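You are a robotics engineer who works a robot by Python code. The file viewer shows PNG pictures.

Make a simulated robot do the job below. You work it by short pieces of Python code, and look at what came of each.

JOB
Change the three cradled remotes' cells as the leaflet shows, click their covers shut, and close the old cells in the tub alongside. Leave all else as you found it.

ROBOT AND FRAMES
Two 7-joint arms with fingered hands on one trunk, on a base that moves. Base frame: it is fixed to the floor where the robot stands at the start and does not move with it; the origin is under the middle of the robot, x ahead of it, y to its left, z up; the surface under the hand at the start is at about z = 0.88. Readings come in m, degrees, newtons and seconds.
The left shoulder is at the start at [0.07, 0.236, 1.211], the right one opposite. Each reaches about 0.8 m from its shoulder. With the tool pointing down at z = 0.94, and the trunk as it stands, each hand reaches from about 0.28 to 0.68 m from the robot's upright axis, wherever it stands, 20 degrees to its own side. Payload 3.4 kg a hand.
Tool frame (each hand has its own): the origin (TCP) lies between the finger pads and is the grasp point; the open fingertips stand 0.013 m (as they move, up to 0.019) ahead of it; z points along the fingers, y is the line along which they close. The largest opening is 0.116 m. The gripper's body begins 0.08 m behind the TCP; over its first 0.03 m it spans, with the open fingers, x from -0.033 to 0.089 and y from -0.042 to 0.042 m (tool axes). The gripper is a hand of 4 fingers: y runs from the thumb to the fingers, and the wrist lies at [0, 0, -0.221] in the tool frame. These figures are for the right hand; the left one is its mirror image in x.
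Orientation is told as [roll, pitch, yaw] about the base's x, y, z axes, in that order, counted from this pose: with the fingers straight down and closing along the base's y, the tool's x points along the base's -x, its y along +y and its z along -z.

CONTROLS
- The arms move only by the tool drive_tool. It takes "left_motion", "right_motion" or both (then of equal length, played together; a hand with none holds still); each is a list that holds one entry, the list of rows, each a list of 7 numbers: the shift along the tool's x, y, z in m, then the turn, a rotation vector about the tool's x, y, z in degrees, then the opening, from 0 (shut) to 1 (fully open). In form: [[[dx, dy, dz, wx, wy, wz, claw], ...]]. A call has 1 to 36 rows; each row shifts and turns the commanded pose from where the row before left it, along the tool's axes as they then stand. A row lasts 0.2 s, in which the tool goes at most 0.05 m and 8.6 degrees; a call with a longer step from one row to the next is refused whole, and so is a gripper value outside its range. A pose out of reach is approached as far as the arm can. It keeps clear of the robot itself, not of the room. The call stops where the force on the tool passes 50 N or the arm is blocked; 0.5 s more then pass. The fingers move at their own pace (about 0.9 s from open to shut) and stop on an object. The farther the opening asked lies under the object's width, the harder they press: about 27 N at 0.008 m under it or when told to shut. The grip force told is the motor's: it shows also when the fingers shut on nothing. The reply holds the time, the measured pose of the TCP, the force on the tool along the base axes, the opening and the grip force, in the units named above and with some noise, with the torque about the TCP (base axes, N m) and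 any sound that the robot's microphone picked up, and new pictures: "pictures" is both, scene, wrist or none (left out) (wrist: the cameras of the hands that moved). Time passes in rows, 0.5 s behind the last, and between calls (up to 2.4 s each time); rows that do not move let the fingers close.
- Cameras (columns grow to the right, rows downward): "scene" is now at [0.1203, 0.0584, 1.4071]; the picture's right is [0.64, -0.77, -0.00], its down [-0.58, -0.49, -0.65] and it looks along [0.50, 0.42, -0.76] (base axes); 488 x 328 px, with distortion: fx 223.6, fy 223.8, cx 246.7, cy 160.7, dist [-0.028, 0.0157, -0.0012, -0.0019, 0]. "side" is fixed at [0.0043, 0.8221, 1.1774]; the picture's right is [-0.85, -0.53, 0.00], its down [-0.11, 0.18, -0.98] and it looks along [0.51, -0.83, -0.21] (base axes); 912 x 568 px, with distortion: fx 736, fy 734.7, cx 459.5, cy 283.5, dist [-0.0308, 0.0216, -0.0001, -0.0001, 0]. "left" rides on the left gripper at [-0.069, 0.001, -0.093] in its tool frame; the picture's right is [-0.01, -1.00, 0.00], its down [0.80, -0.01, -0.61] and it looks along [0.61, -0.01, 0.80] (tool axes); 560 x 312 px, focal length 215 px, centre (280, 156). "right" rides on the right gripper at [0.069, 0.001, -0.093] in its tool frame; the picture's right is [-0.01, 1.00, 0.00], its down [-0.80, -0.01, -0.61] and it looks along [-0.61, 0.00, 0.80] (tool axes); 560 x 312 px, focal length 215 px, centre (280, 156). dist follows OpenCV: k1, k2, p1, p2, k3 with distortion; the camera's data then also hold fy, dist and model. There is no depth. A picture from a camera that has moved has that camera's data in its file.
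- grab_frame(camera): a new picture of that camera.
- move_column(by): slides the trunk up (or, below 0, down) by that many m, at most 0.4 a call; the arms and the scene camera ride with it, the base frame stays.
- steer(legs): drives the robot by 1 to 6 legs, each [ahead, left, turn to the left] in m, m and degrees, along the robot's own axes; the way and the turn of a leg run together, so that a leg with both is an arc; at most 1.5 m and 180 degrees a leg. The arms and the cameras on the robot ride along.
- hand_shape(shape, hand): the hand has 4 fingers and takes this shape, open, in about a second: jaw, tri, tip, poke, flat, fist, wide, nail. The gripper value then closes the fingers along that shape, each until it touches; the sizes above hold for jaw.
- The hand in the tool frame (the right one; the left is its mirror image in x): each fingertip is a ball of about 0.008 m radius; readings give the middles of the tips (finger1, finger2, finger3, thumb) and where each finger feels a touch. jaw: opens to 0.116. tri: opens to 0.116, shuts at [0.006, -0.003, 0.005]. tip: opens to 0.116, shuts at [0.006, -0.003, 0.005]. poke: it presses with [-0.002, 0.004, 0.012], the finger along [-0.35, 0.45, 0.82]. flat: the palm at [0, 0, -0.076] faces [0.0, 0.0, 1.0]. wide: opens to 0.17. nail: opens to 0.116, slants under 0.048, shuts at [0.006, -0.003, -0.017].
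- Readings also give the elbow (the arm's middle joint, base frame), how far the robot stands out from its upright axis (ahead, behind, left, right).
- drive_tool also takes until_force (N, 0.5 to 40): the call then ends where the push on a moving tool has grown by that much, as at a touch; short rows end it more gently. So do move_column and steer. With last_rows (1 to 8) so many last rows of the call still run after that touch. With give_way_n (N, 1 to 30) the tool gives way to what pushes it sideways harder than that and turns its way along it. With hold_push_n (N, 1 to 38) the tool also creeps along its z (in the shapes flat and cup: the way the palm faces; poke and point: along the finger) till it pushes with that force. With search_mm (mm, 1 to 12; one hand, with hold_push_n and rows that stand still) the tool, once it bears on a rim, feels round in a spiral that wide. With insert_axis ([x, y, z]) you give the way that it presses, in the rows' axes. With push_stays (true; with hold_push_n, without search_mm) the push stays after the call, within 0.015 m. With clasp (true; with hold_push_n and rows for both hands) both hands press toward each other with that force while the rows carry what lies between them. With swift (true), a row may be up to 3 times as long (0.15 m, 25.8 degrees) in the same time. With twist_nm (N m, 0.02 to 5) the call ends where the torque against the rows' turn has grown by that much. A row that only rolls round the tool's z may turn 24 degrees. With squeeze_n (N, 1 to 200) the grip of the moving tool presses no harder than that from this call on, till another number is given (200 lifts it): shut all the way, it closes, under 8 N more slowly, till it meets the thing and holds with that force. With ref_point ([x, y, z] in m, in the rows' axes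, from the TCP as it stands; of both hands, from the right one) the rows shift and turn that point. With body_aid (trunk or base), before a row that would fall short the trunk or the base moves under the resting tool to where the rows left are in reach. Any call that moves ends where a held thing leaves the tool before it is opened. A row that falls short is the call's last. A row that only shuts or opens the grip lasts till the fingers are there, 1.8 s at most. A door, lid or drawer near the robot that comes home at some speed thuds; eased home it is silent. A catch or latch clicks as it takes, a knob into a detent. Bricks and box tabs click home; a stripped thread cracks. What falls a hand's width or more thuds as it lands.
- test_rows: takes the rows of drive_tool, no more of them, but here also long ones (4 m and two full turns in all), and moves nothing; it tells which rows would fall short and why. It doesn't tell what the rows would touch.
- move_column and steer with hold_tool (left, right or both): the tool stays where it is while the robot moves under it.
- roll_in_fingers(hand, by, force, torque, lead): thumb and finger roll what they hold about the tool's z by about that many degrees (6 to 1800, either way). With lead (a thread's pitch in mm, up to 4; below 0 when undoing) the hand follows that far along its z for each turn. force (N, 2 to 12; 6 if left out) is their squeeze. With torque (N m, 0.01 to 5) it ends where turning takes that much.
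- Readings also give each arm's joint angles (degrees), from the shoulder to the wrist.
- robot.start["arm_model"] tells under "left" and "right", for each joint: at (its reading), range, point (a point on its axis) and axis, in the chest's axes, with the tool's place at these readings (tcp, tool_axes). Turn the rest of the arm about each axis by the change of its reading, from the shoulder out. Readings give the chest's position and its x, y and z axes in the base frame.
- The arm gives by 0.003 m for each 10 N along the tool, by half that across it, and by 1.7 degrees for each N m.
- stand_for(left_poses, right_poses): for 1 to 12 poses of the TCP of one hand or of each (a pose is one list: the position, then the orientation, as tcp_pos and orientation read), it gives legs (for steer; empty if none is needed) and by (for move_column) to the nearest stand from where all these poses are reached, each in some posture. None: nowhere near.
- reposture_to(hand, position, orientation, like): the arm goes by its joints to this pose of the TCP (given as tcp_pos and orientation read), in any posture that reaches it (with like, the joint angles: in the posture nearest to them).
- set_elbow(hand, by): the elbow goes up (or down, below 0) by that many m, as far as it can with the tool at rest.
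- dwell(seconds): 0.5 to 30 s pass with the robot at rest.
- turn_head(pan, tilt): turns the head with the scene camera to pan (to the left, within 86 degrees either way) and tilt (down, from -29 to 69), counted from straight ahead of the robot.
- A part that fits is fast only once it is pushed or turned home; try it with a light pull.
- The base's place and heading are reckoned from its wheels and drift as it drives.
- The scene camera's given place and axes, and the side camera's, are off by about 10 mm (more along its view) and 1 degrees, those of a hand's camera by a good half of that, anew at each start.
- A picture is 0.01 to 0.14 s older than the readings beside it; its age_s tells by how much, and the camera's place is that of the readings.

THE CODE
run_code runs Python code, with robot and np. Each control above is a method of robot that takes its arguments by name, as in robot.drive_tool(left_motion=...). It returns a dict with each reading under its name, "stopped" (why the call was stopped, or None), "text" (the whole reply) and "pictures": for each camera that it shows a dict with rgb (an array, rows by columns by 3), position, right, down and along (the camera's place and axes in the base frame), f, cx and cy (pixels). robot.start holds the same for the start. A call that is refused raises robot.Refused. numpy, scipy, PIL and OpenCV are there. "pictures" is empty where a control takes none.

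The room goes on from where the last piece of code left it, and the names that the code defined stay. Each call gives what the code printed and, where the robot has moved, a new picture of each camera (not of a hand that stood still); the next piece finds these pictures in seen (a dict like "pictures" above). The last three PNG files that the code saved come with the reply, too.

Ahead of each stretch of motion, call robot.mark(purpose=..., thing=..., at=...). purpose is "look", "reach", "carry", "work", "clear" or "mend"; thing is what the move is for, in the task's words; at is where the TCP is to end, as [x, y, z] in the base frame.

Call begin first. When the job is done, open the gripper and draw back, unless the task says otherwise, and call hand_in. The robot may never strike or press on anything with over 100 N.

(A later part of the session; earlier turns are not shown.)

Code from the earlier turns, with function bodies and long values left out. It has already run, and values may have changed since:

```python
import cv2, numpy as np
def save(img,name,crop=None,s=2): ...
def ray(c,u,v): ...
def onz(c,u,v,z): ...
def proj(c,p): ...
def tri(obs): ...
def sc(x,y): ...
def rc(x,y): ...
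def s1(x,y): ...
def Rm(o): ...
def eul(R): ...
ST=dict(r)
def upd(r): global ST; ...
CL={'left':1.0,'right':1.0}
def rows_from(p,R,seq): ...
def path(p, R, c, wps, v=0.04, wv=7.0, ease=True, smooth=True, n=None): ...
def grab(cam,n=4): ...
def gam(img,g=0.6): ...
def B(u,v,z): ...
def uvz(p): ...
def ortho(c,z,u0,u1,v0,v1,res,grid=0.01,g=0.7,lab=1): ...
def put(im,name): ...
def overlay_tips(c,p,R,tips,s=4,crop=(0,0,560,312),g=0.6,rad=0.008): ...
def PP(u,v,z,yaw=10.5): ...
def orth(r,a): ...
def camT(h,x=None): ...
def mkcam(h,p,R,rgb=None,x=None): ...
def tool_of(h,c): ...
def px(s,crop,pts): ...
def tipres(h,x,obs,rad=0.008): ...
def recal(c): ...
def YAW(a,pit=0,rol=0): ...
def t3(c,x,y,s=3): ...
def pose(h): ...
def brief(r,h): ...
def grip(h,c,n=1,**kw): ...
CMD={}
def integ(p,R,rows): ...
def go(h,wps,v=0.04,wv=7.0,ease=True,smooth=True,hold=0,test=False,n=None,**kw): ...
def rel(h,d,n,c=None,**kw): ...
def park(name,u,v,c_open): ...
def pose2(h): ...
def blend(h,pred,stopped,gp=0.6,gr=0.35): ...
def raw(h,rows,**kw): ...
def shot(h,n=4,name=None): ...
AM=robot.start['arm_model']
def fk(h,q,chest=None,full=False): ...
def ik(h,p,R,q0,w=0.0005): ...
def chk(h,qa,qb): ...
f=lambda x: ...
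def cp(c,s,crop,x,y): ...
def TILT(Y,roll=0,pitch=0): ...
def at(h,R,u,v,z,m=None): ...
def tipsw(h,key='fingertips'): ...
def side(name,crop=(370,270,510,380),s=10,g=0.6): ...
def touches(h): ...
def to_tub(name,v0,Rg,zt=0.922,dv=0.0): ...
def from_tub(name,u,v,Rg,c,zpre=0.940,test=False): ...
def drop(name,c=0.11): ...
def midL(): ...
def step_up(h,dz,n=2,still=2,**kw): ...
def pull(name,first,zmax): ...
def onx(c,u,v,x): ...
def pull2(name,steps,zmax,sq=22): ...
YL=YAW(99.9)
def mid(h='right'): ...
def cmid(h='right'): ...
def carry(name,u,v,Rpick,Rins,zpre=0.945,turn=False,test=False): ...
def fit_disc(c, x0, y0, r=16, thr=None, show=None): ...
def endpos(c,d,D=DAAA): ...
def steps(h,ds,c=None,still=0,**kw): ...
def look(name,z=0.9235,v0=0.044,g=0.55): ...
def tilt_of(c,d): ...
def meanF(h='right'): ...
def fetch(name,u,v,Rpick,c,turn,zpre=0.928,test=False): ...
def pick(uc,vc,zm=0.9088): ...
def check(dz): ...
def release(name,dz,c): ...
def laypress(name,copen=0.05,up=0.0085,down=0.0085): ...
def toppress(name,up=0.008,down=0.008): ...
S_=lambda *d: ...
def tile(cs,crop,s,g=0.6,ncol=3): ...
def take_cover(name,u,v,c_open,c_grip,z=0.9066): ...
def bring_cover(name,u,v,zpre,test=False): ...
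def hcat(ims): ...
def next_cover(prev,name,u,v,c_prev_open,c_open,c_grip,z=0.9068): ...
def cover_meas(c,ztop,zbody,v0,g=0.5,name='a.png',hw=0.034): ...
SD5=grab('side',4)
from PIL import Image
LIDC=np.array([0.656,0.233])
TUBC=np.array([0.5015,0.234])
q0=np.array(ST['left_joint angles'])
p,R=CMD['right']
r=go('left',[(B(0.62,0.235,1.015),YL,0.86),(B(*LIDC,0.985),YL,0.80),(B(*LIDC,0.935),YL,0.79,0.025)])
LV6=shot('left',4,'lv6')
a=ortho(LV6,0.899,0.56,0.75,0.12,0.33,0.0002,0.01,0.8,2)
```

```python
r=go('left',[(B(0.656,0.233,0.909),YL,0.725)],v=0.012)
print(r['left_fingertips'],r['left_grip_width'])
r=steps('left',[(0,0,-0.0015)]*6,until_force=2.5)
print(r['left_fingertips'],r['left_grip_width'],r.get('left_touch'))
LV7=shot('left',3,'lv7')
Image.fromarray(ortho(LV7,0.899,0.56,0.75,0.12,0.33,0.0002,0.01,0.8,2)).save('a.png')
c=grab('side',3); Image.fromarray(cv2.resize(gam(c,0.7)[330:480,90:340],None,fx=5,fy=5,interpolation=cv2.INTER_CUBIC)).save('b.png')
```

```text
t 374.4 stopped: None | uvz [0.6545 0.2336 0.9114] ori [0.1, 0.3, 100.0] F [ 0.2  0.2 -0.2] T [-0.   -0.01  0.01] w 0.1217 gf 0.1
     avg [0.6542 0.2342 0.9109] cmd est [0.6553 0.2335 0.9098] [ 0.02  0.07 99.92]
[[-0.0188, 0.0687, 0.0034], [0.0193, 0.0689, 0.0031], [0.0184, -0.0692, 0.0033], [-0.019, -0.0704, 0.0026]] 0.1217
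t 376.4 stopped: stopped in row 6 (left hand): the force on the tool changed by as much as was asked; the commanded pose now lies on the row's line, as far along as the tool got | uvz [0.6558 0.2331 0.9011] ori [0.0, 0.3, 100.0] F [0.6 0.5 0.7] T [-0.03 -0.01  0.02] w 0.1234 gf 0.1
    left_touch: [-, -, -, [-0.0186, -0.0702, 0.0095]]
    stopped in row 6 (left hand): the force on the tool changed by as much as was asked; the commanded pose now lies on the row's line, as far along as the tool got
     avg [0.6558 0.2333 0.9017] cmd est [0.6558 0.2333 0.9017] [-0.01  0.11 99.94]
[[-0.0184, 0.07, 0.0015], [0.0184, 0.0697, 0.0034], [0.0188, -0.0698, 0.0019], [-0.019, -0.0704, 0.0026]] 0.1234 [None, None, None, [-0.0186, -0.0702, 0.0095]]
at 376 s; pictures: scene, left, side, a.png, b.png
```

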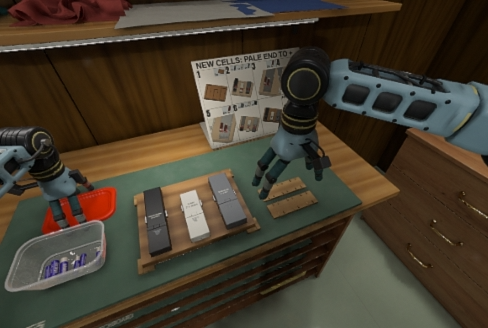

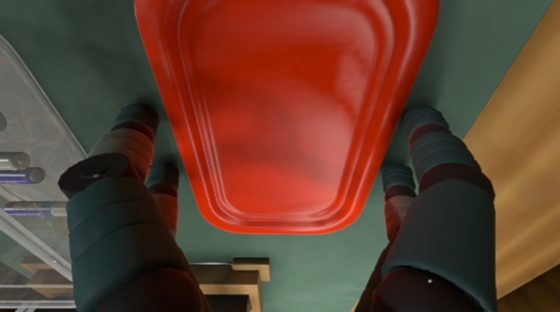

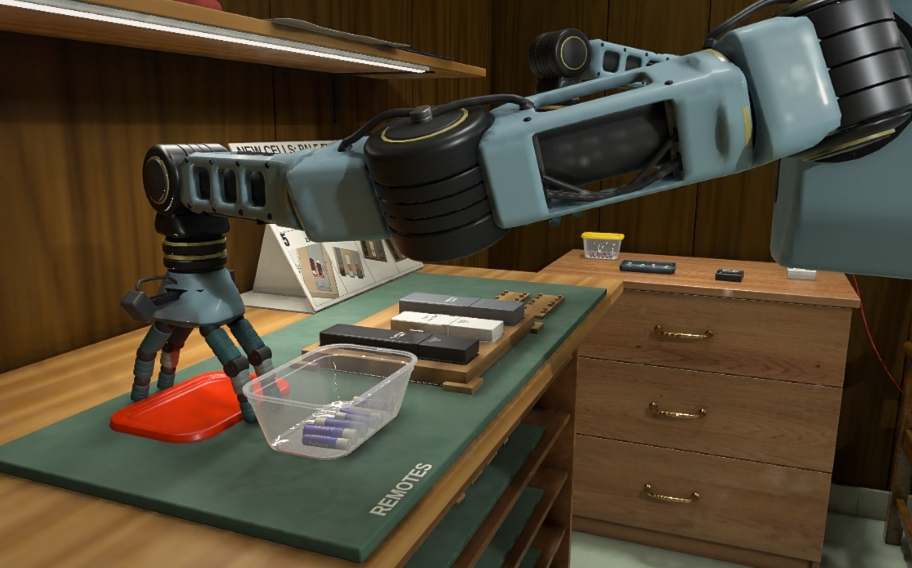

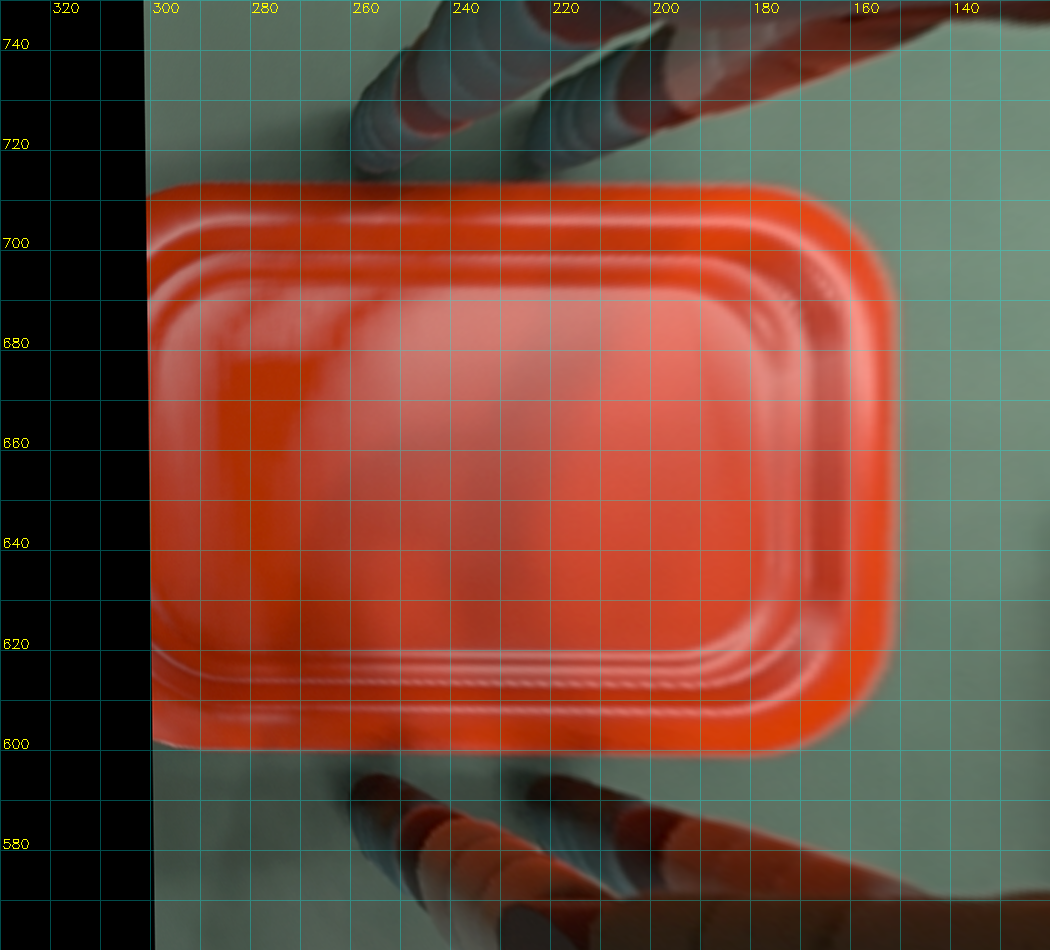

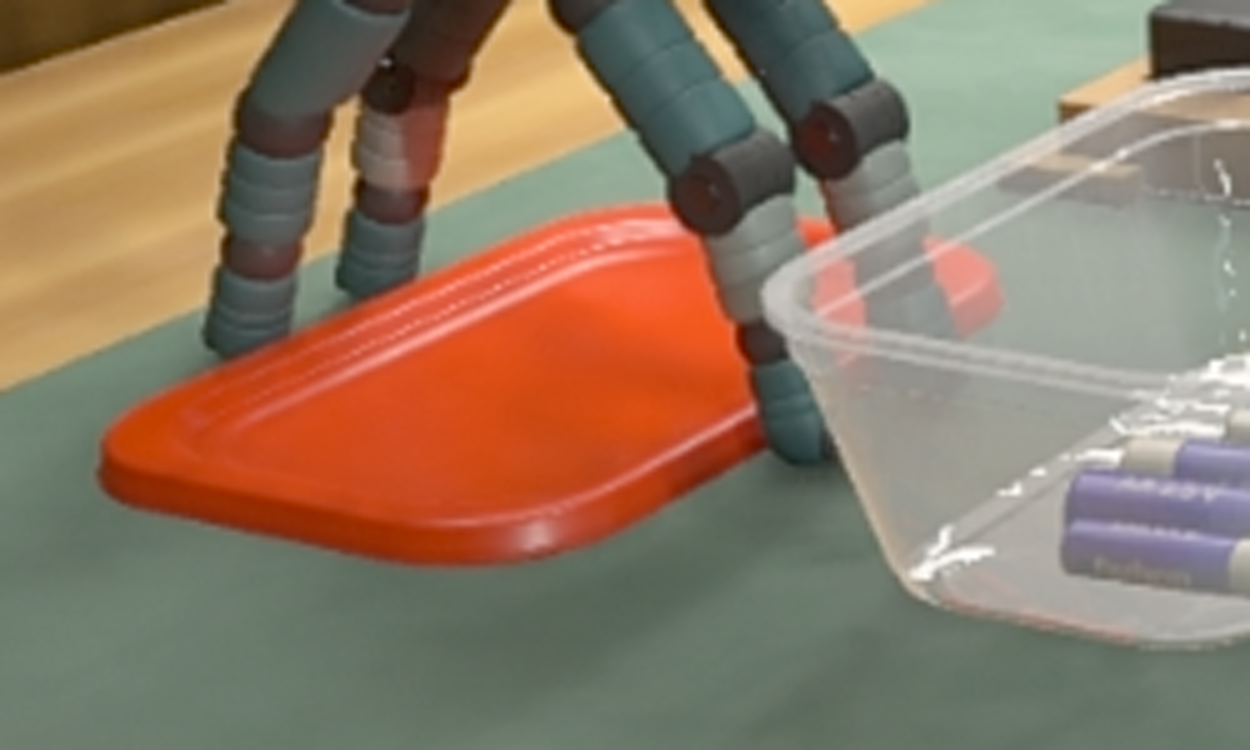

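```python
p,R=CMD['left']
d=R.T@B(0.0003,0,0.001)
r=raw('left',[[*d,0,0,0,0.70],[*d,0,0,0,0.67],[0,0,0,0,0,0,0.60],[0,0,0,0,0,0,0.60],[0,0,0,0,0,0,0.60]],squeeze_n=12)
print(r['left_fingertips'],r['left_grip_width'],r.get('left_touch'),meanF('left'))
c=grab('side',3); Image.fromarray(cv2.resize(gam(c,0.7)[330:480,90:340],None,fx=5,fy=5,interpolation=cv2.INTER_CUBIC)).save('b.png')
```

```text
t 377.6 stopped: None | uvz [0.6548 0.2334 0.906 ] ori [0.0, 0.3, 100.0] F [0.2 1.6 3.2] T [ 0.03 -0.05  0.  ] w 0.1112 gf 12.5
    left_touch: [[-0.0189, 0.0585, 0.0053], [0.0189, 0.0587, 0.0049], [0.0194, -0.0586, 0.0063], [-0.0192, -0.0581, 0.0049]]
     avg [0.6552 0.2337 0.9058] cmd est [0.6564 0.2333 0.9037] [-0.01  0.11 99.94]
[[-0.0192, 0.0635, 0.0052], [0.019, 0.0634, 0.0052], [0.0194, -0.0632, 0.0043], [-0.0191, -0.0636, 0.0047]] 0.1112 [[-0.0189, 0.0585, 0.0053], [0.0189, 0.0587, 0.0049], [0.0194, -0.0586, 0.0063], [-0.0192, -0.0581, 0.0049]] [0.55 0.79 3.08]
at 378 s; pictures: scene, left, side, b.png
```

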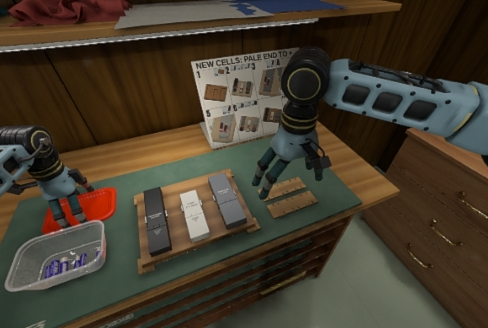

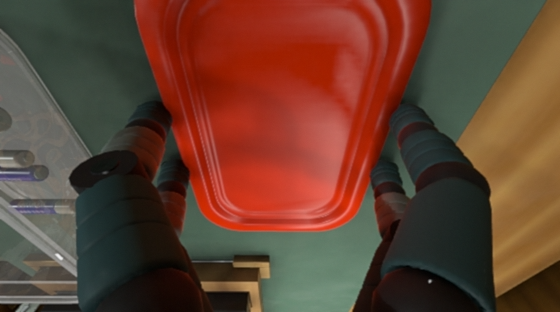

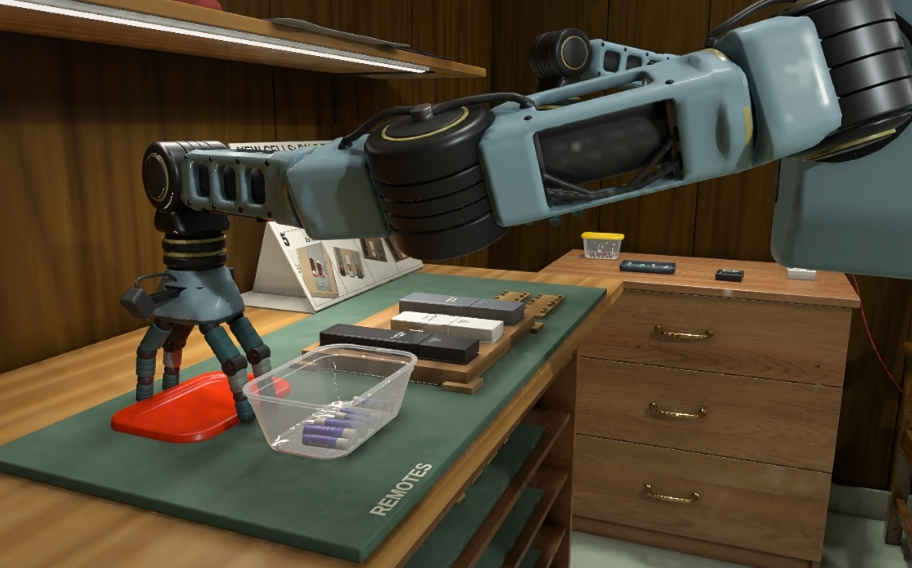

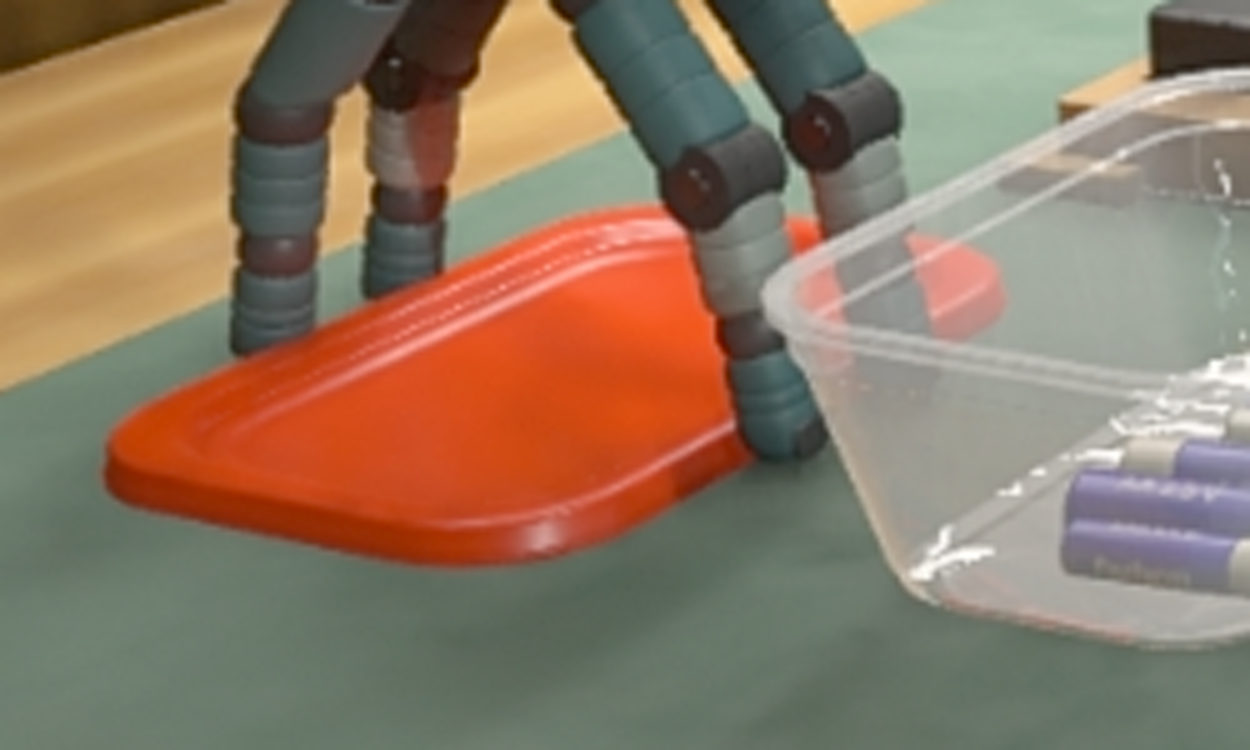

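```python
robot.mark(purpose="carry", thing="red lid onto the tub", at=[float(x) for x in B(*TUBC,0.96)])
r=go('left',[(B(0.6564,0.2333,0.915),YL,0.60,0.006),(B(0.6564,0.2333,0.94),YL,0.60,0.015)],ease=False)
print(r['left_grip_width'],r.get('left_touch'))
LV8=shot('left',3,'lv8')
zt=LV8['p'][2]-0.005
Image.fromarray(ortho(LV8,zt,0.56,0.75,0.12,0.33,0.0002,0.01,0.8,2)).save('a.png')
c=grab('side',3); Image.fromarray(cv2.resize(gam(c,0.7)[300:450,90:340],None,fx=5,fy=5,interpolation=cv2.INTER_CUBIC)).save('b.png')
```

```text
t 379.0 stopped: None | uvz [0.6567 0.2323 0.9403] ori [-0.2, -0.4, 100.0] F [-0.8 -0.2  0.2] T [ 0.01 -0.    0.03] w 0.1078 gf 12.0
     avg [0.6568 0.2332 0.9406] cmd est [0.6566 0.2333 0.9402] [-0.07 -0.14 99.92]
0.1078 None
at 379 s; pictures: scene, left, side, a.png, b.png
```

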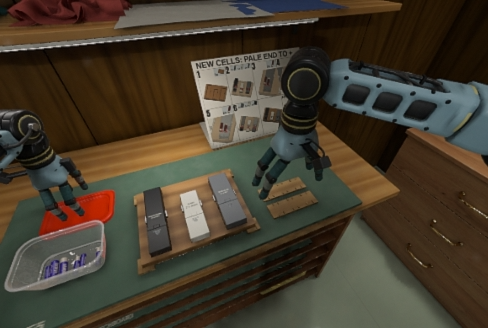

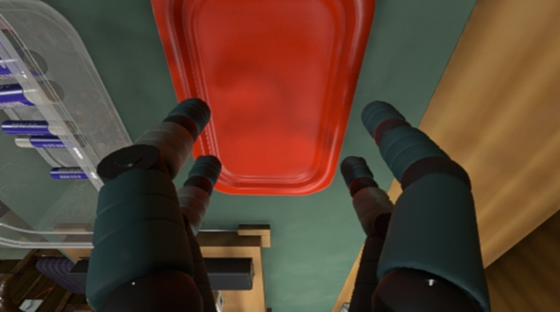

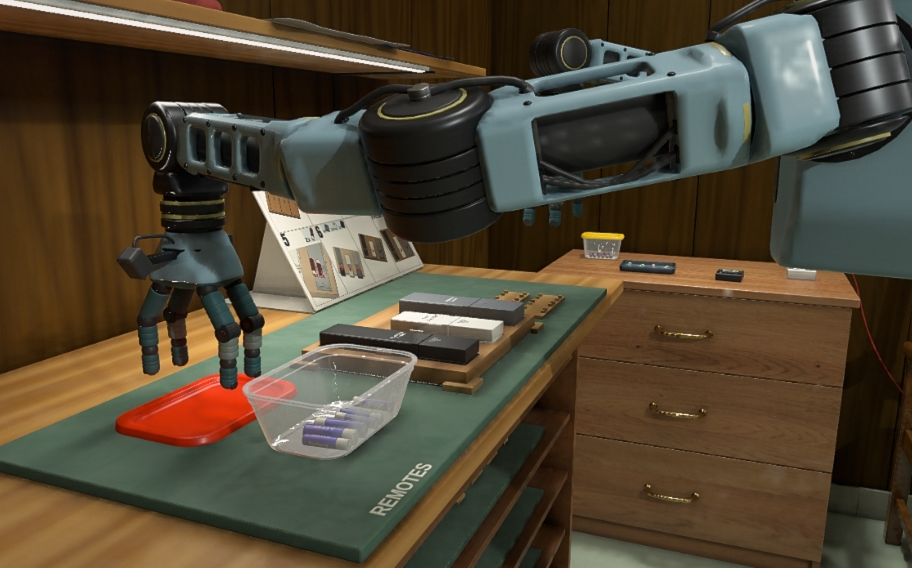

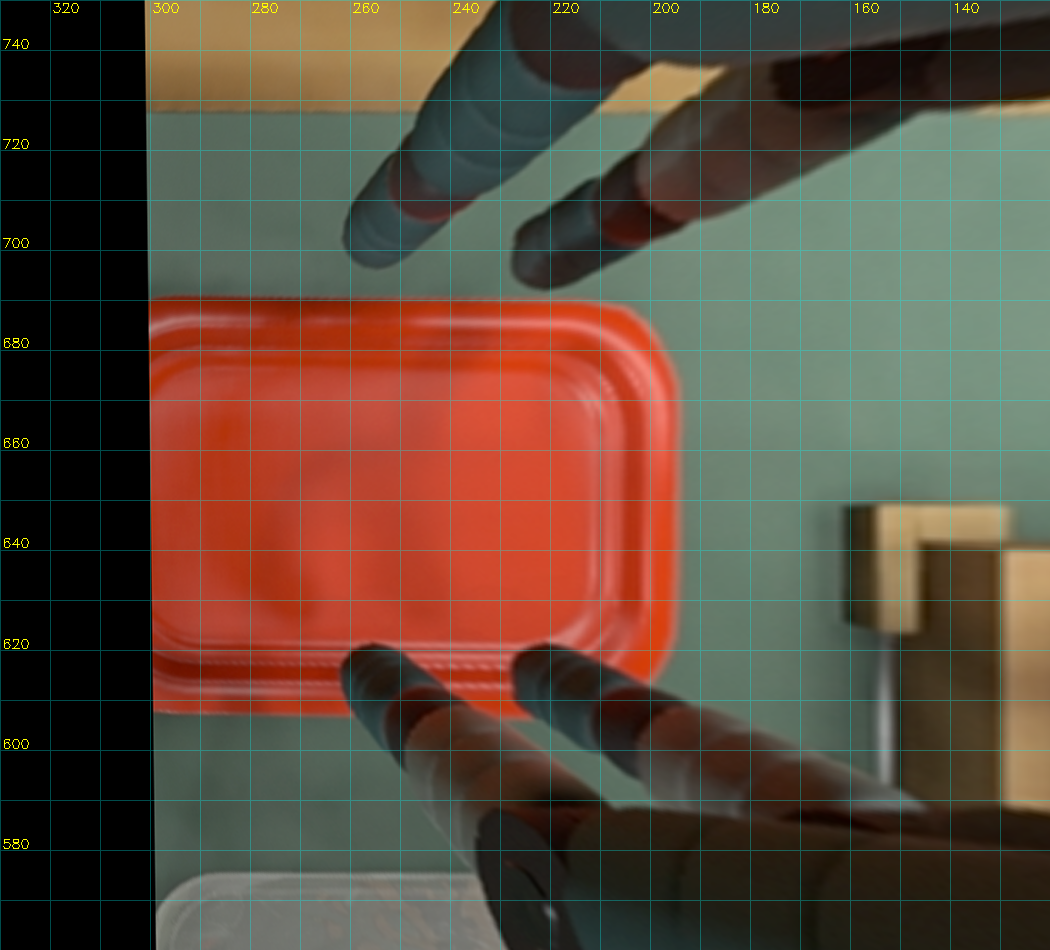

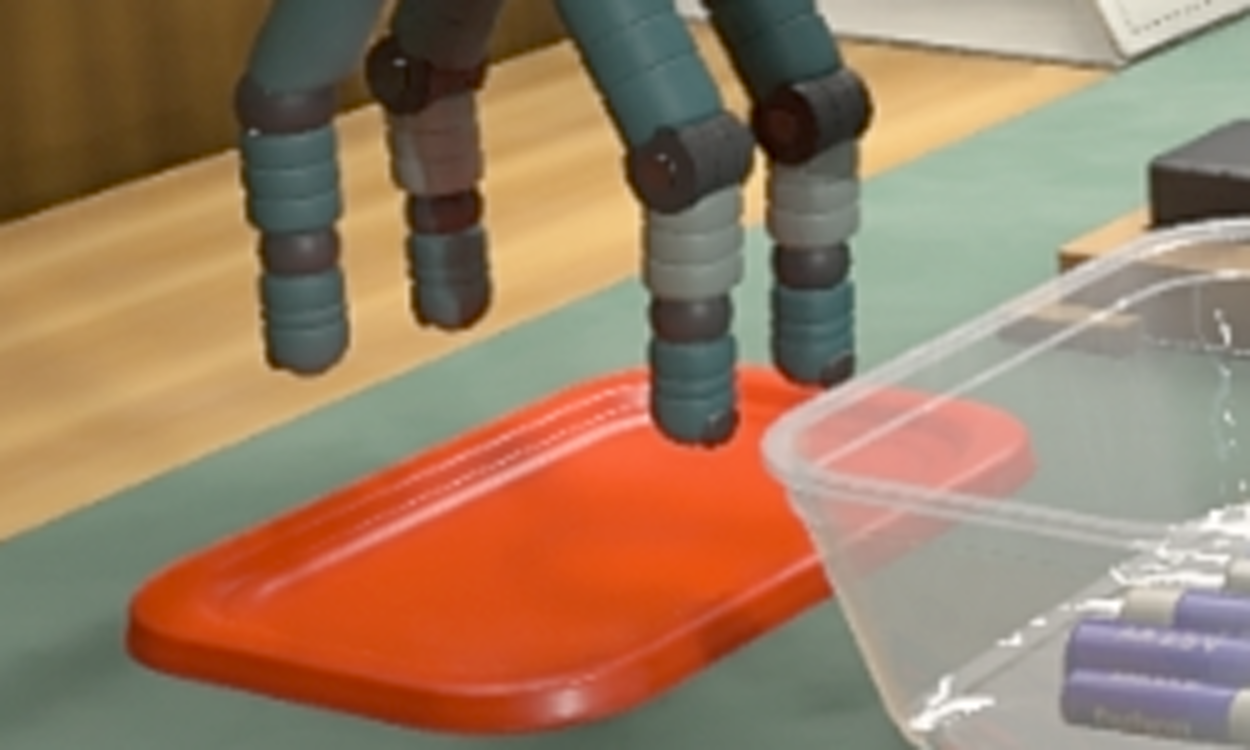

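```python
print(ST['left_fingertips'],ST['left_grip_width'])
Image.fromarray(ortho(LV8,0.897,0.56,0.75,0.12,0.33,0.0002,0.01,0.8,2)).save('a.png')
SD6=grab('side',4)
a=ortho(SD5,0.898,0.57,0.75,0.12,0.36,0.0003,0.01,0.8,2)
b=ortho(SD6,0.898,0.57,0.75,0.12,0.36,0.0003,0.01,0.8,2)
Image.fromarray(np.hstack([a,b])).save('b.png')
```

```text
[[-0.0183, 0.0511, 0.0075], [0.0192, 0.0506, 0.0078], [0.0189, -0.0492, 0.0086], [-0.0188, -0.0514, 0.0077]] 0.1078
at 379 s; pictures: a.png, b.png
```

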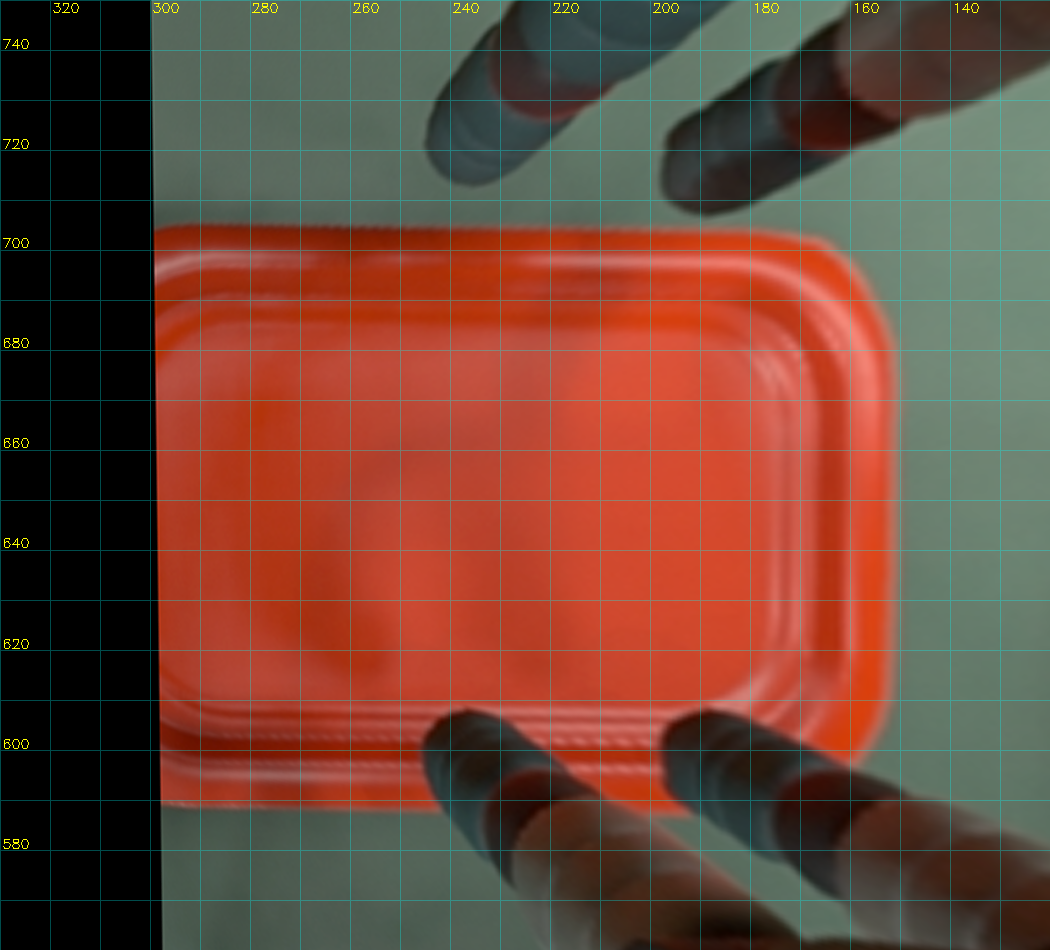

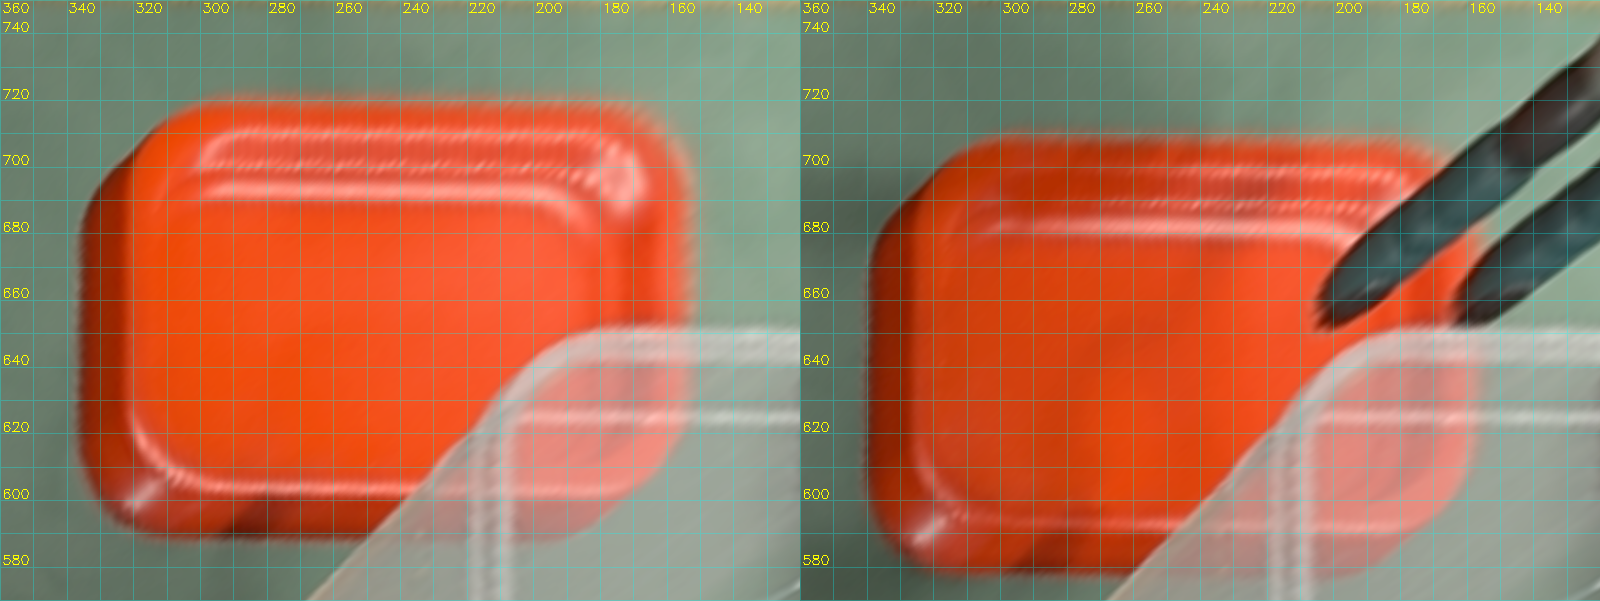

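```python
robot.mark(purpose="mend", thing="red lid of the tub", at=[float(x) for x in B(0.6463,0.236,0.901)])
YL2=YAW(99.5)
print(eul(YL),eul(YL2))
r=go('left',[(B(0.649,0.2355,0.932),YL2,0.74,0.006),(B(0.6463,0.236,0.925),YL2,0.74,0.008),(B(0.6463,0.236,0.907),YL2,0.735,0.01)],ease=False)
print(r['left_fingertips'],r['left_grip_width'])
LV9=shot('left',3,'lv9')
Image.fromarray(ortho(LV9,0.897,0.56,0.75,0.12,0.33,0.0002,0.01,0.8,2)).save('a.png')
print(tipsw('left'))
```

```text
[ 0.   0.  99.9] [ 0.   0.  99.5]
t 380.7 stopped: None | uvz [0.646  0.2351 0.9059] ori [0.1, -0.4, 99.3] F [ 0.5 -0.7  0.5] T [-0.02 -0.04  0.01] w 0.125 gf 0.0
     avg [0.6465 0.236  0.9063] cmd est [0.6464 0.236  0.9067] [ 0.01 -0.14 99.45]
[[-0.0186, 0.0712, 0.0021], [0.0193, 0.0709, 0.002], [0.0188, -0.0714, 0.0022], [-0.0191, -0.0703, 0.0035]] 0.125
[[0.5754 0.2553 0.9044]
 [0.5754 0.2174 0.9042]
 [0.7177 0.2165 0.9039]
 [0.7169 0.2544 0.9029]]
at 381 s; pictures: scene, left, side, a.png
```

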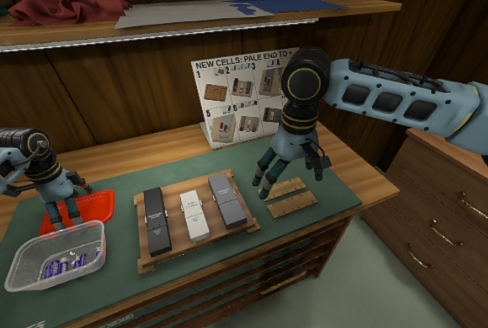

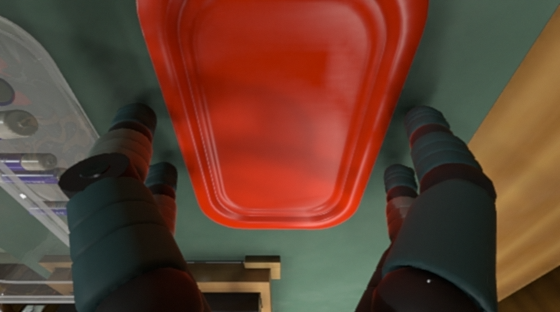

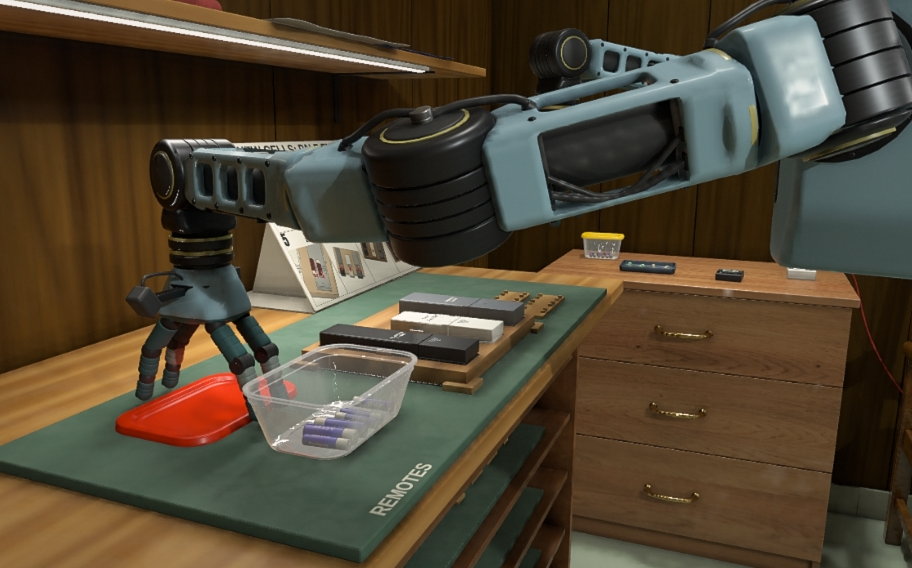

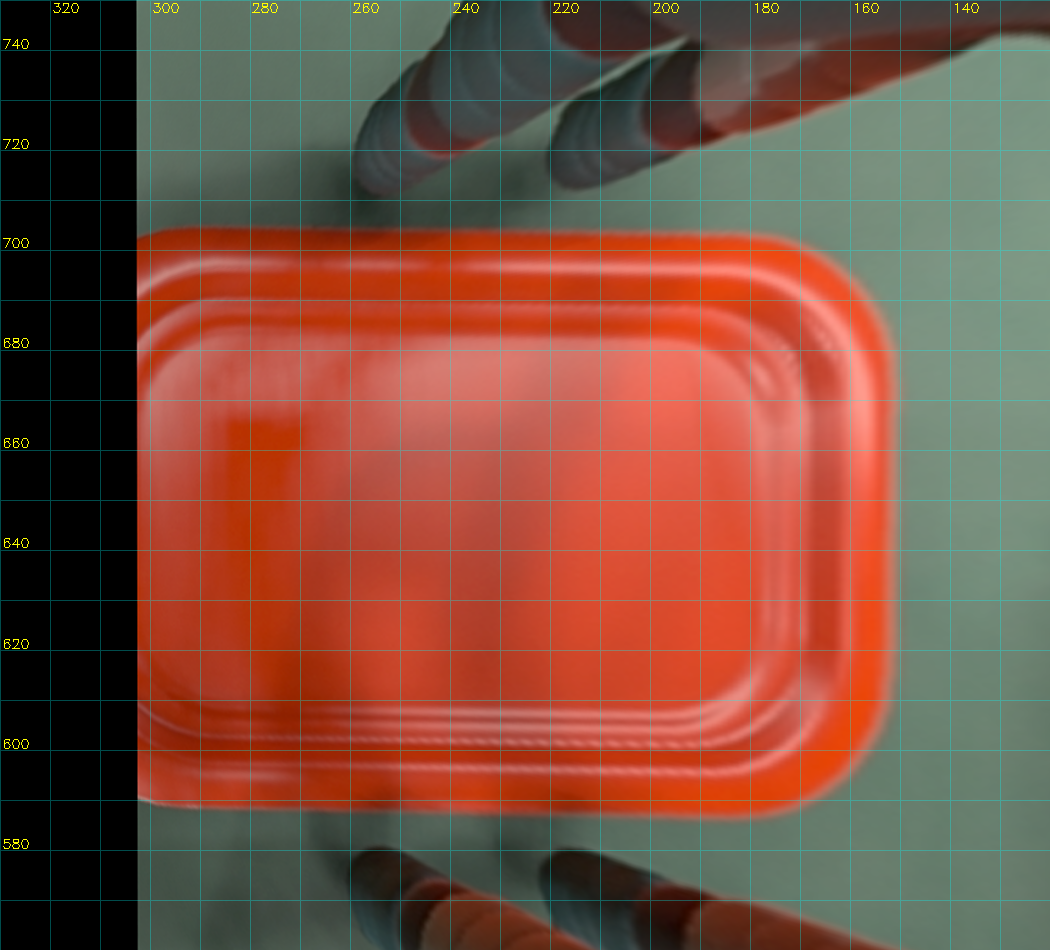

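```python
YL3=YAW(99.0)
r=go('left',[(B(0.6458,0.236,0.9006),YL3,0.705)],n=4,hold=2,ease=False)
print(r['left_fingertips'],r['left_grip_width'],r.get('left_touch'),meanF('left')); print(tipsw('left'))
r=raw('left',[[0,0,0,0,0,0,0.67],[0,0,0,0,0,0,0.62],[0,0,0,0,0,0,0.62],[0,0,0,0,0,0,0.62]],squeeze_n=9)
print(r['left_fingertips'],r['left_grip_width'],r.get('left_touch'),meanF('left')); print(tipsw('left'))
c=grab('side',3); Image.fromarray(cv2.resize(gam(c,0.7)[330:480,90:340],None,fx=5,fy=5,interpolation=cv2.INTER_CUBIC)).save('b.png')
```

```text
t 382.3 stopped: None | uvz [0.6457 0.2368 0.9032] ori [0.1, 0.1, 98.9] F [-0.9 -0.7  4. ] T [ 0.02 -0.11  0.01] w 0.1193 gf 0.0
    left_touch: [[-0.0185, 0.0687, 0.0106], -, [0.0197, -0.0679, 0.0099], [-0.0193, -0.0681, 0.0103]]
     avg [0.6458 0.237  0.9029] cmd est [0.6458 0.236  0.9006] [ 0.  0. 99.]
[[-0.019, 0.0678, 0.0035], [0.0188, 0.0678, 0.0032], [0.0184, -0.068, 0.0042], [-0.0198, -0.068, 0.0033]] 0.1193 [[-0.0185, 0.0687, 0.0106], None, [0.0197, -0.0679, 0.0099], [-0.0193, -0.0681, 0.0103]] [-0.12  0.41  3.86]
[[0.5783 0.2571 0.8995]
 [0.5776 0.2193 0.8998]
 [0.7134 0.2174 0.8986]
 [0.7141 0.2556 0.8995]]
t 383.4 stopped: None | uvz [0.6464 0.2357 0.9042] ori [0.1, 0.0, 98.8] F [1.3 0.1 7.3] T [ 0.06 -0.03  0.  ] w 0.1133 gf 8.6
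    left_touch: [[-0.0183, 0.0599, 0.0066], [0.0187, 0.0584, 0.0053], [0.0185, -0.0589, 0.0045], [-0.0193, -0.0595, 0.0043]]
     avg [0.6463 0.2358 0.904 ] cmd est [0.6458 0.236  0.9006] [ 0.  0. 99.]
[[-0.0187, 0.064, 0.0059], [0.0189, 0.0628, 0.0048], [0.0193, -0.0641, 0.0047], [-0.0192, -0.0643, 0.005]] 0.1133 [[-0.0183, 0.0599, 0.0066], [0.0187, 0.0584, 0.0053], [0.0185, -0.0589, 0.0045], [-0.0193, -0.0595, 0.0043]] [0.08 0.53 5.76]
[[0.5826 0.2557 0.8982]
 [0.5831 0.2181 0.8993]
 [0.71   0.2154 0.8993]
 [0.7109 0.2539 0.899 ]]
at 383 s; pictures: scene, left, side, b.png
```

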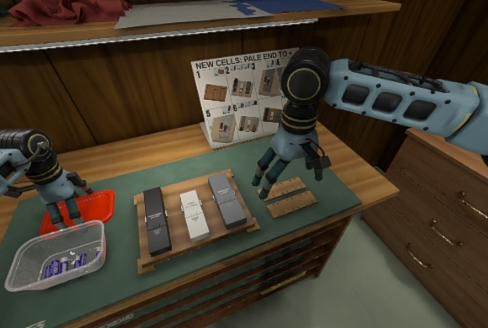

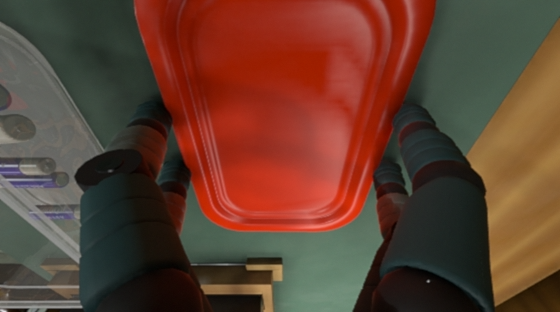

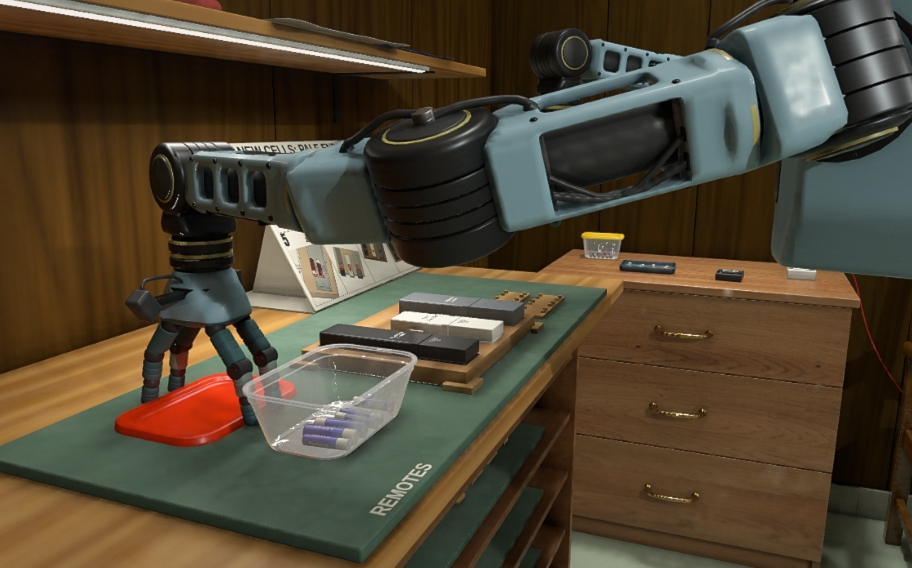

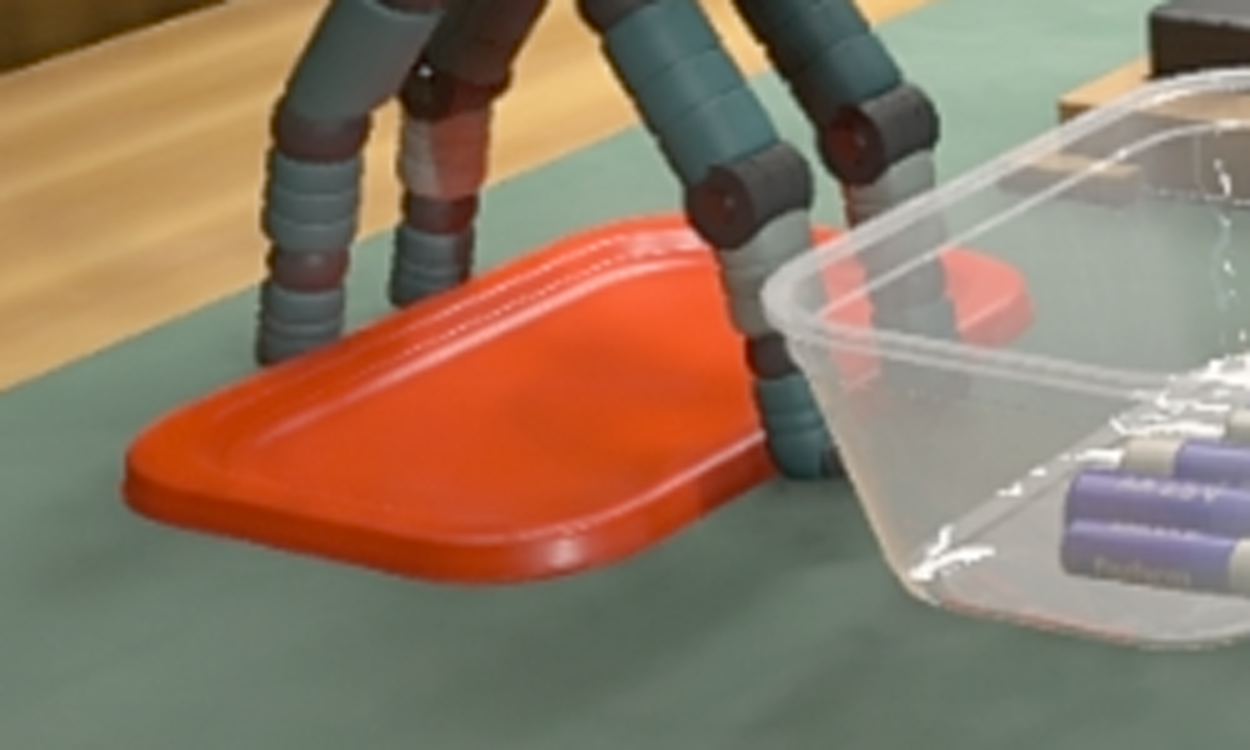

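```python
robot.mark(purpose="carry", thing="red lid onto the tub", at=[float(x) for x in B(*TUBC,0.96)])
r=steps('left',[(0,0,0.003),(0,0,0.004),(0,0,0.005),(0,0,0.004)])
print(r['left_fingertips'],r['left_grip_width'],r.get('left_touch'))
c=grab('side',3); Image.fromarray(cv2.resize(gam(c,0.7)[320:470,90:340],None,fx=5,fy=5,interpolation=cv2.INTER_CUBIC)).save('b.png')
```

```text
t 384.6 stopped: None | uvz [0.6464 0.2362 0.9174] ori [0.2, 0.1, 98.8] F [-0.6  0.1 -1.4] T [0.   0.01 0.02] w 0.1132 gf 9.4
    left_touch: [[-0.0188, 0.0577, 0.0059], [0.0197, 0.057, 0.0058], [0.0189, -0.0591, 0.0054], [-0.0187, -0.0593, 0.0054]]
     avg [0.6463 0.2373 0.9167] cmd est [0.646  0.2365 0.9166] [ 0.06  0.02 98.95]
[[-0.0187, 0.0637, 0.0065], [0.0189, 0.0628, 0.0048], [0.0193, -0.0641, 0.0047], [-0.0192, -0.0643, 0.005]] 0.1132 [[-0.0188, 0.0577, 0.0059], [0.0197, 0.057, 0.0058], [0.0189, -0.0591, 0.0054], [-0.0187, -0.0593, 0.0054]]
at 385 s; pictures: scene, left, side, b.png
```

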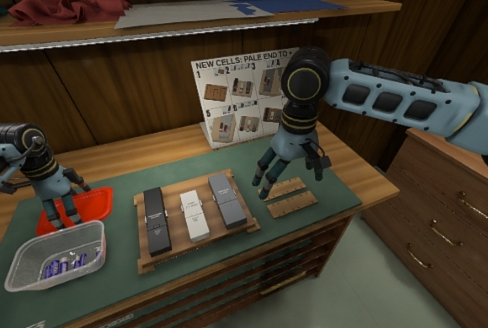

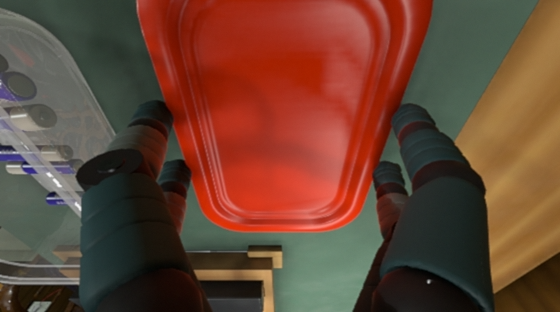

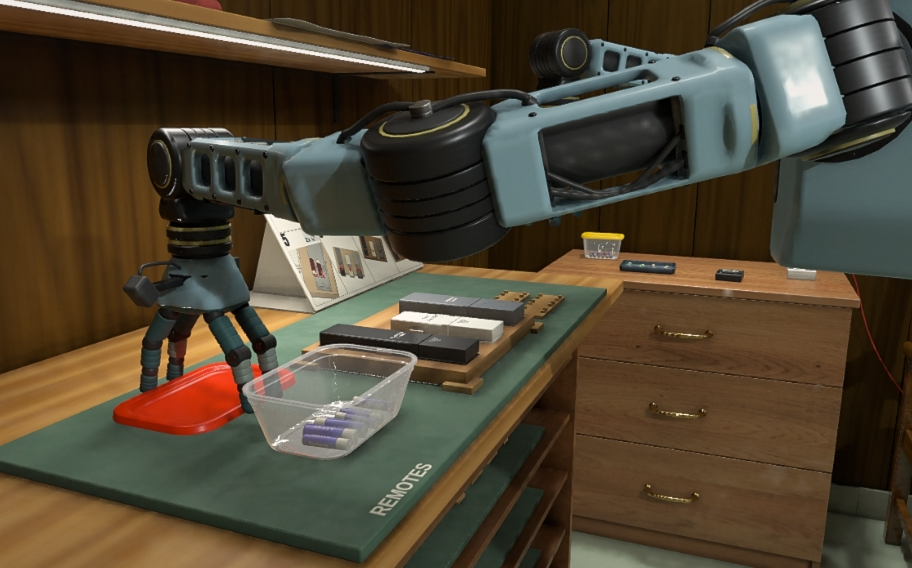

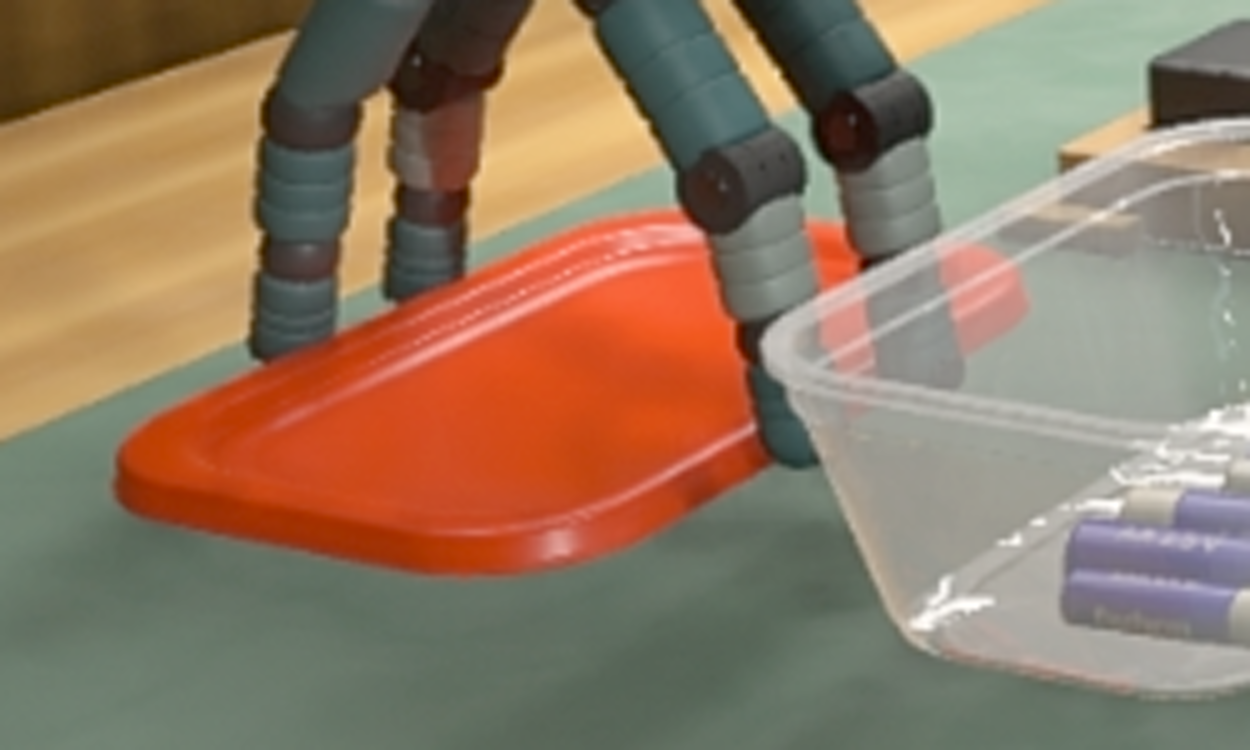

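```python
YT=YAW(99.7)
r=go('left',[(B(0.644,0.236,0.975),YL3,0.62,0.022),(B(0.62,0.2357,0.99),YAW(99.2),0.62,0.025),(B(0.515,0.235,0.988),YT,0.62,0.03),(B(0.5015,0.235,0.98),YT,0.62,0.012),(B(0.5015,0.235,0.969),YT,0.62,0.008)])
print(r['left_fingertips'],r['left_grip_width'],r.get('left_touch'))
LV10=shot('left',2,'lv10')
Image.fromarray(ortho(LV10,LV10['p'][2]-0.007,0.41,0.60,0.12,0.33,0.0002,0.01,0.8,2)).save('a.png')
SD7=grab('side',2); Image.fromarray(cv2.resize(gam(SD7,0.7)[310:470,220:440],None,fx=6,fy=6,interpolation=cv2.INTER_CUBIC)).save('b.png')
S7=grab('scene',2); Image.fromarray(cv2.resize(gam(S7,0.7)[190:305,0:125],None,fx=8,fy=8,interpolation=cv2.INTER_CUBIC)).save('c.png')
```

```text
t 387.2 stopped: None | uvz [0.5002 0.2346 0.9693] ori [0.0, 0.0, 99.3] F [ 0.3 -0.1 -0.4] T [0.   0.   0.04] w 0.114 gf 9.1
    left_touch: [[-0.0193, 0.0585, 0.0058], [0.0186, 0.0566, 0.0049], [0.0196, -0.059, 0.0063], [-0.0192, -0.0591, 0.0057]]
     avg [0.5002 0.2355 0.9692] cmd est [0.5006 0.2354 0.9691] [-0.01 -0.01 99.59]
[[-0.0187, 0.0637, 0.0065], [0.0189, 0.0628, 0.0048], [0.0193, -0.0641, 0.0047], [-0.0192, -0.0643, 0.005]] 0.114 [[-0.0193, 0.0585, 0.0058], [0.0186, 0.0566, 0.0049], [0.0196, -0.059, 0.0063], [-0.0192, -0.0591, 0.0057]]
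at 387 s; pictures: scene, left, side, a.png, b.png, c.png
```

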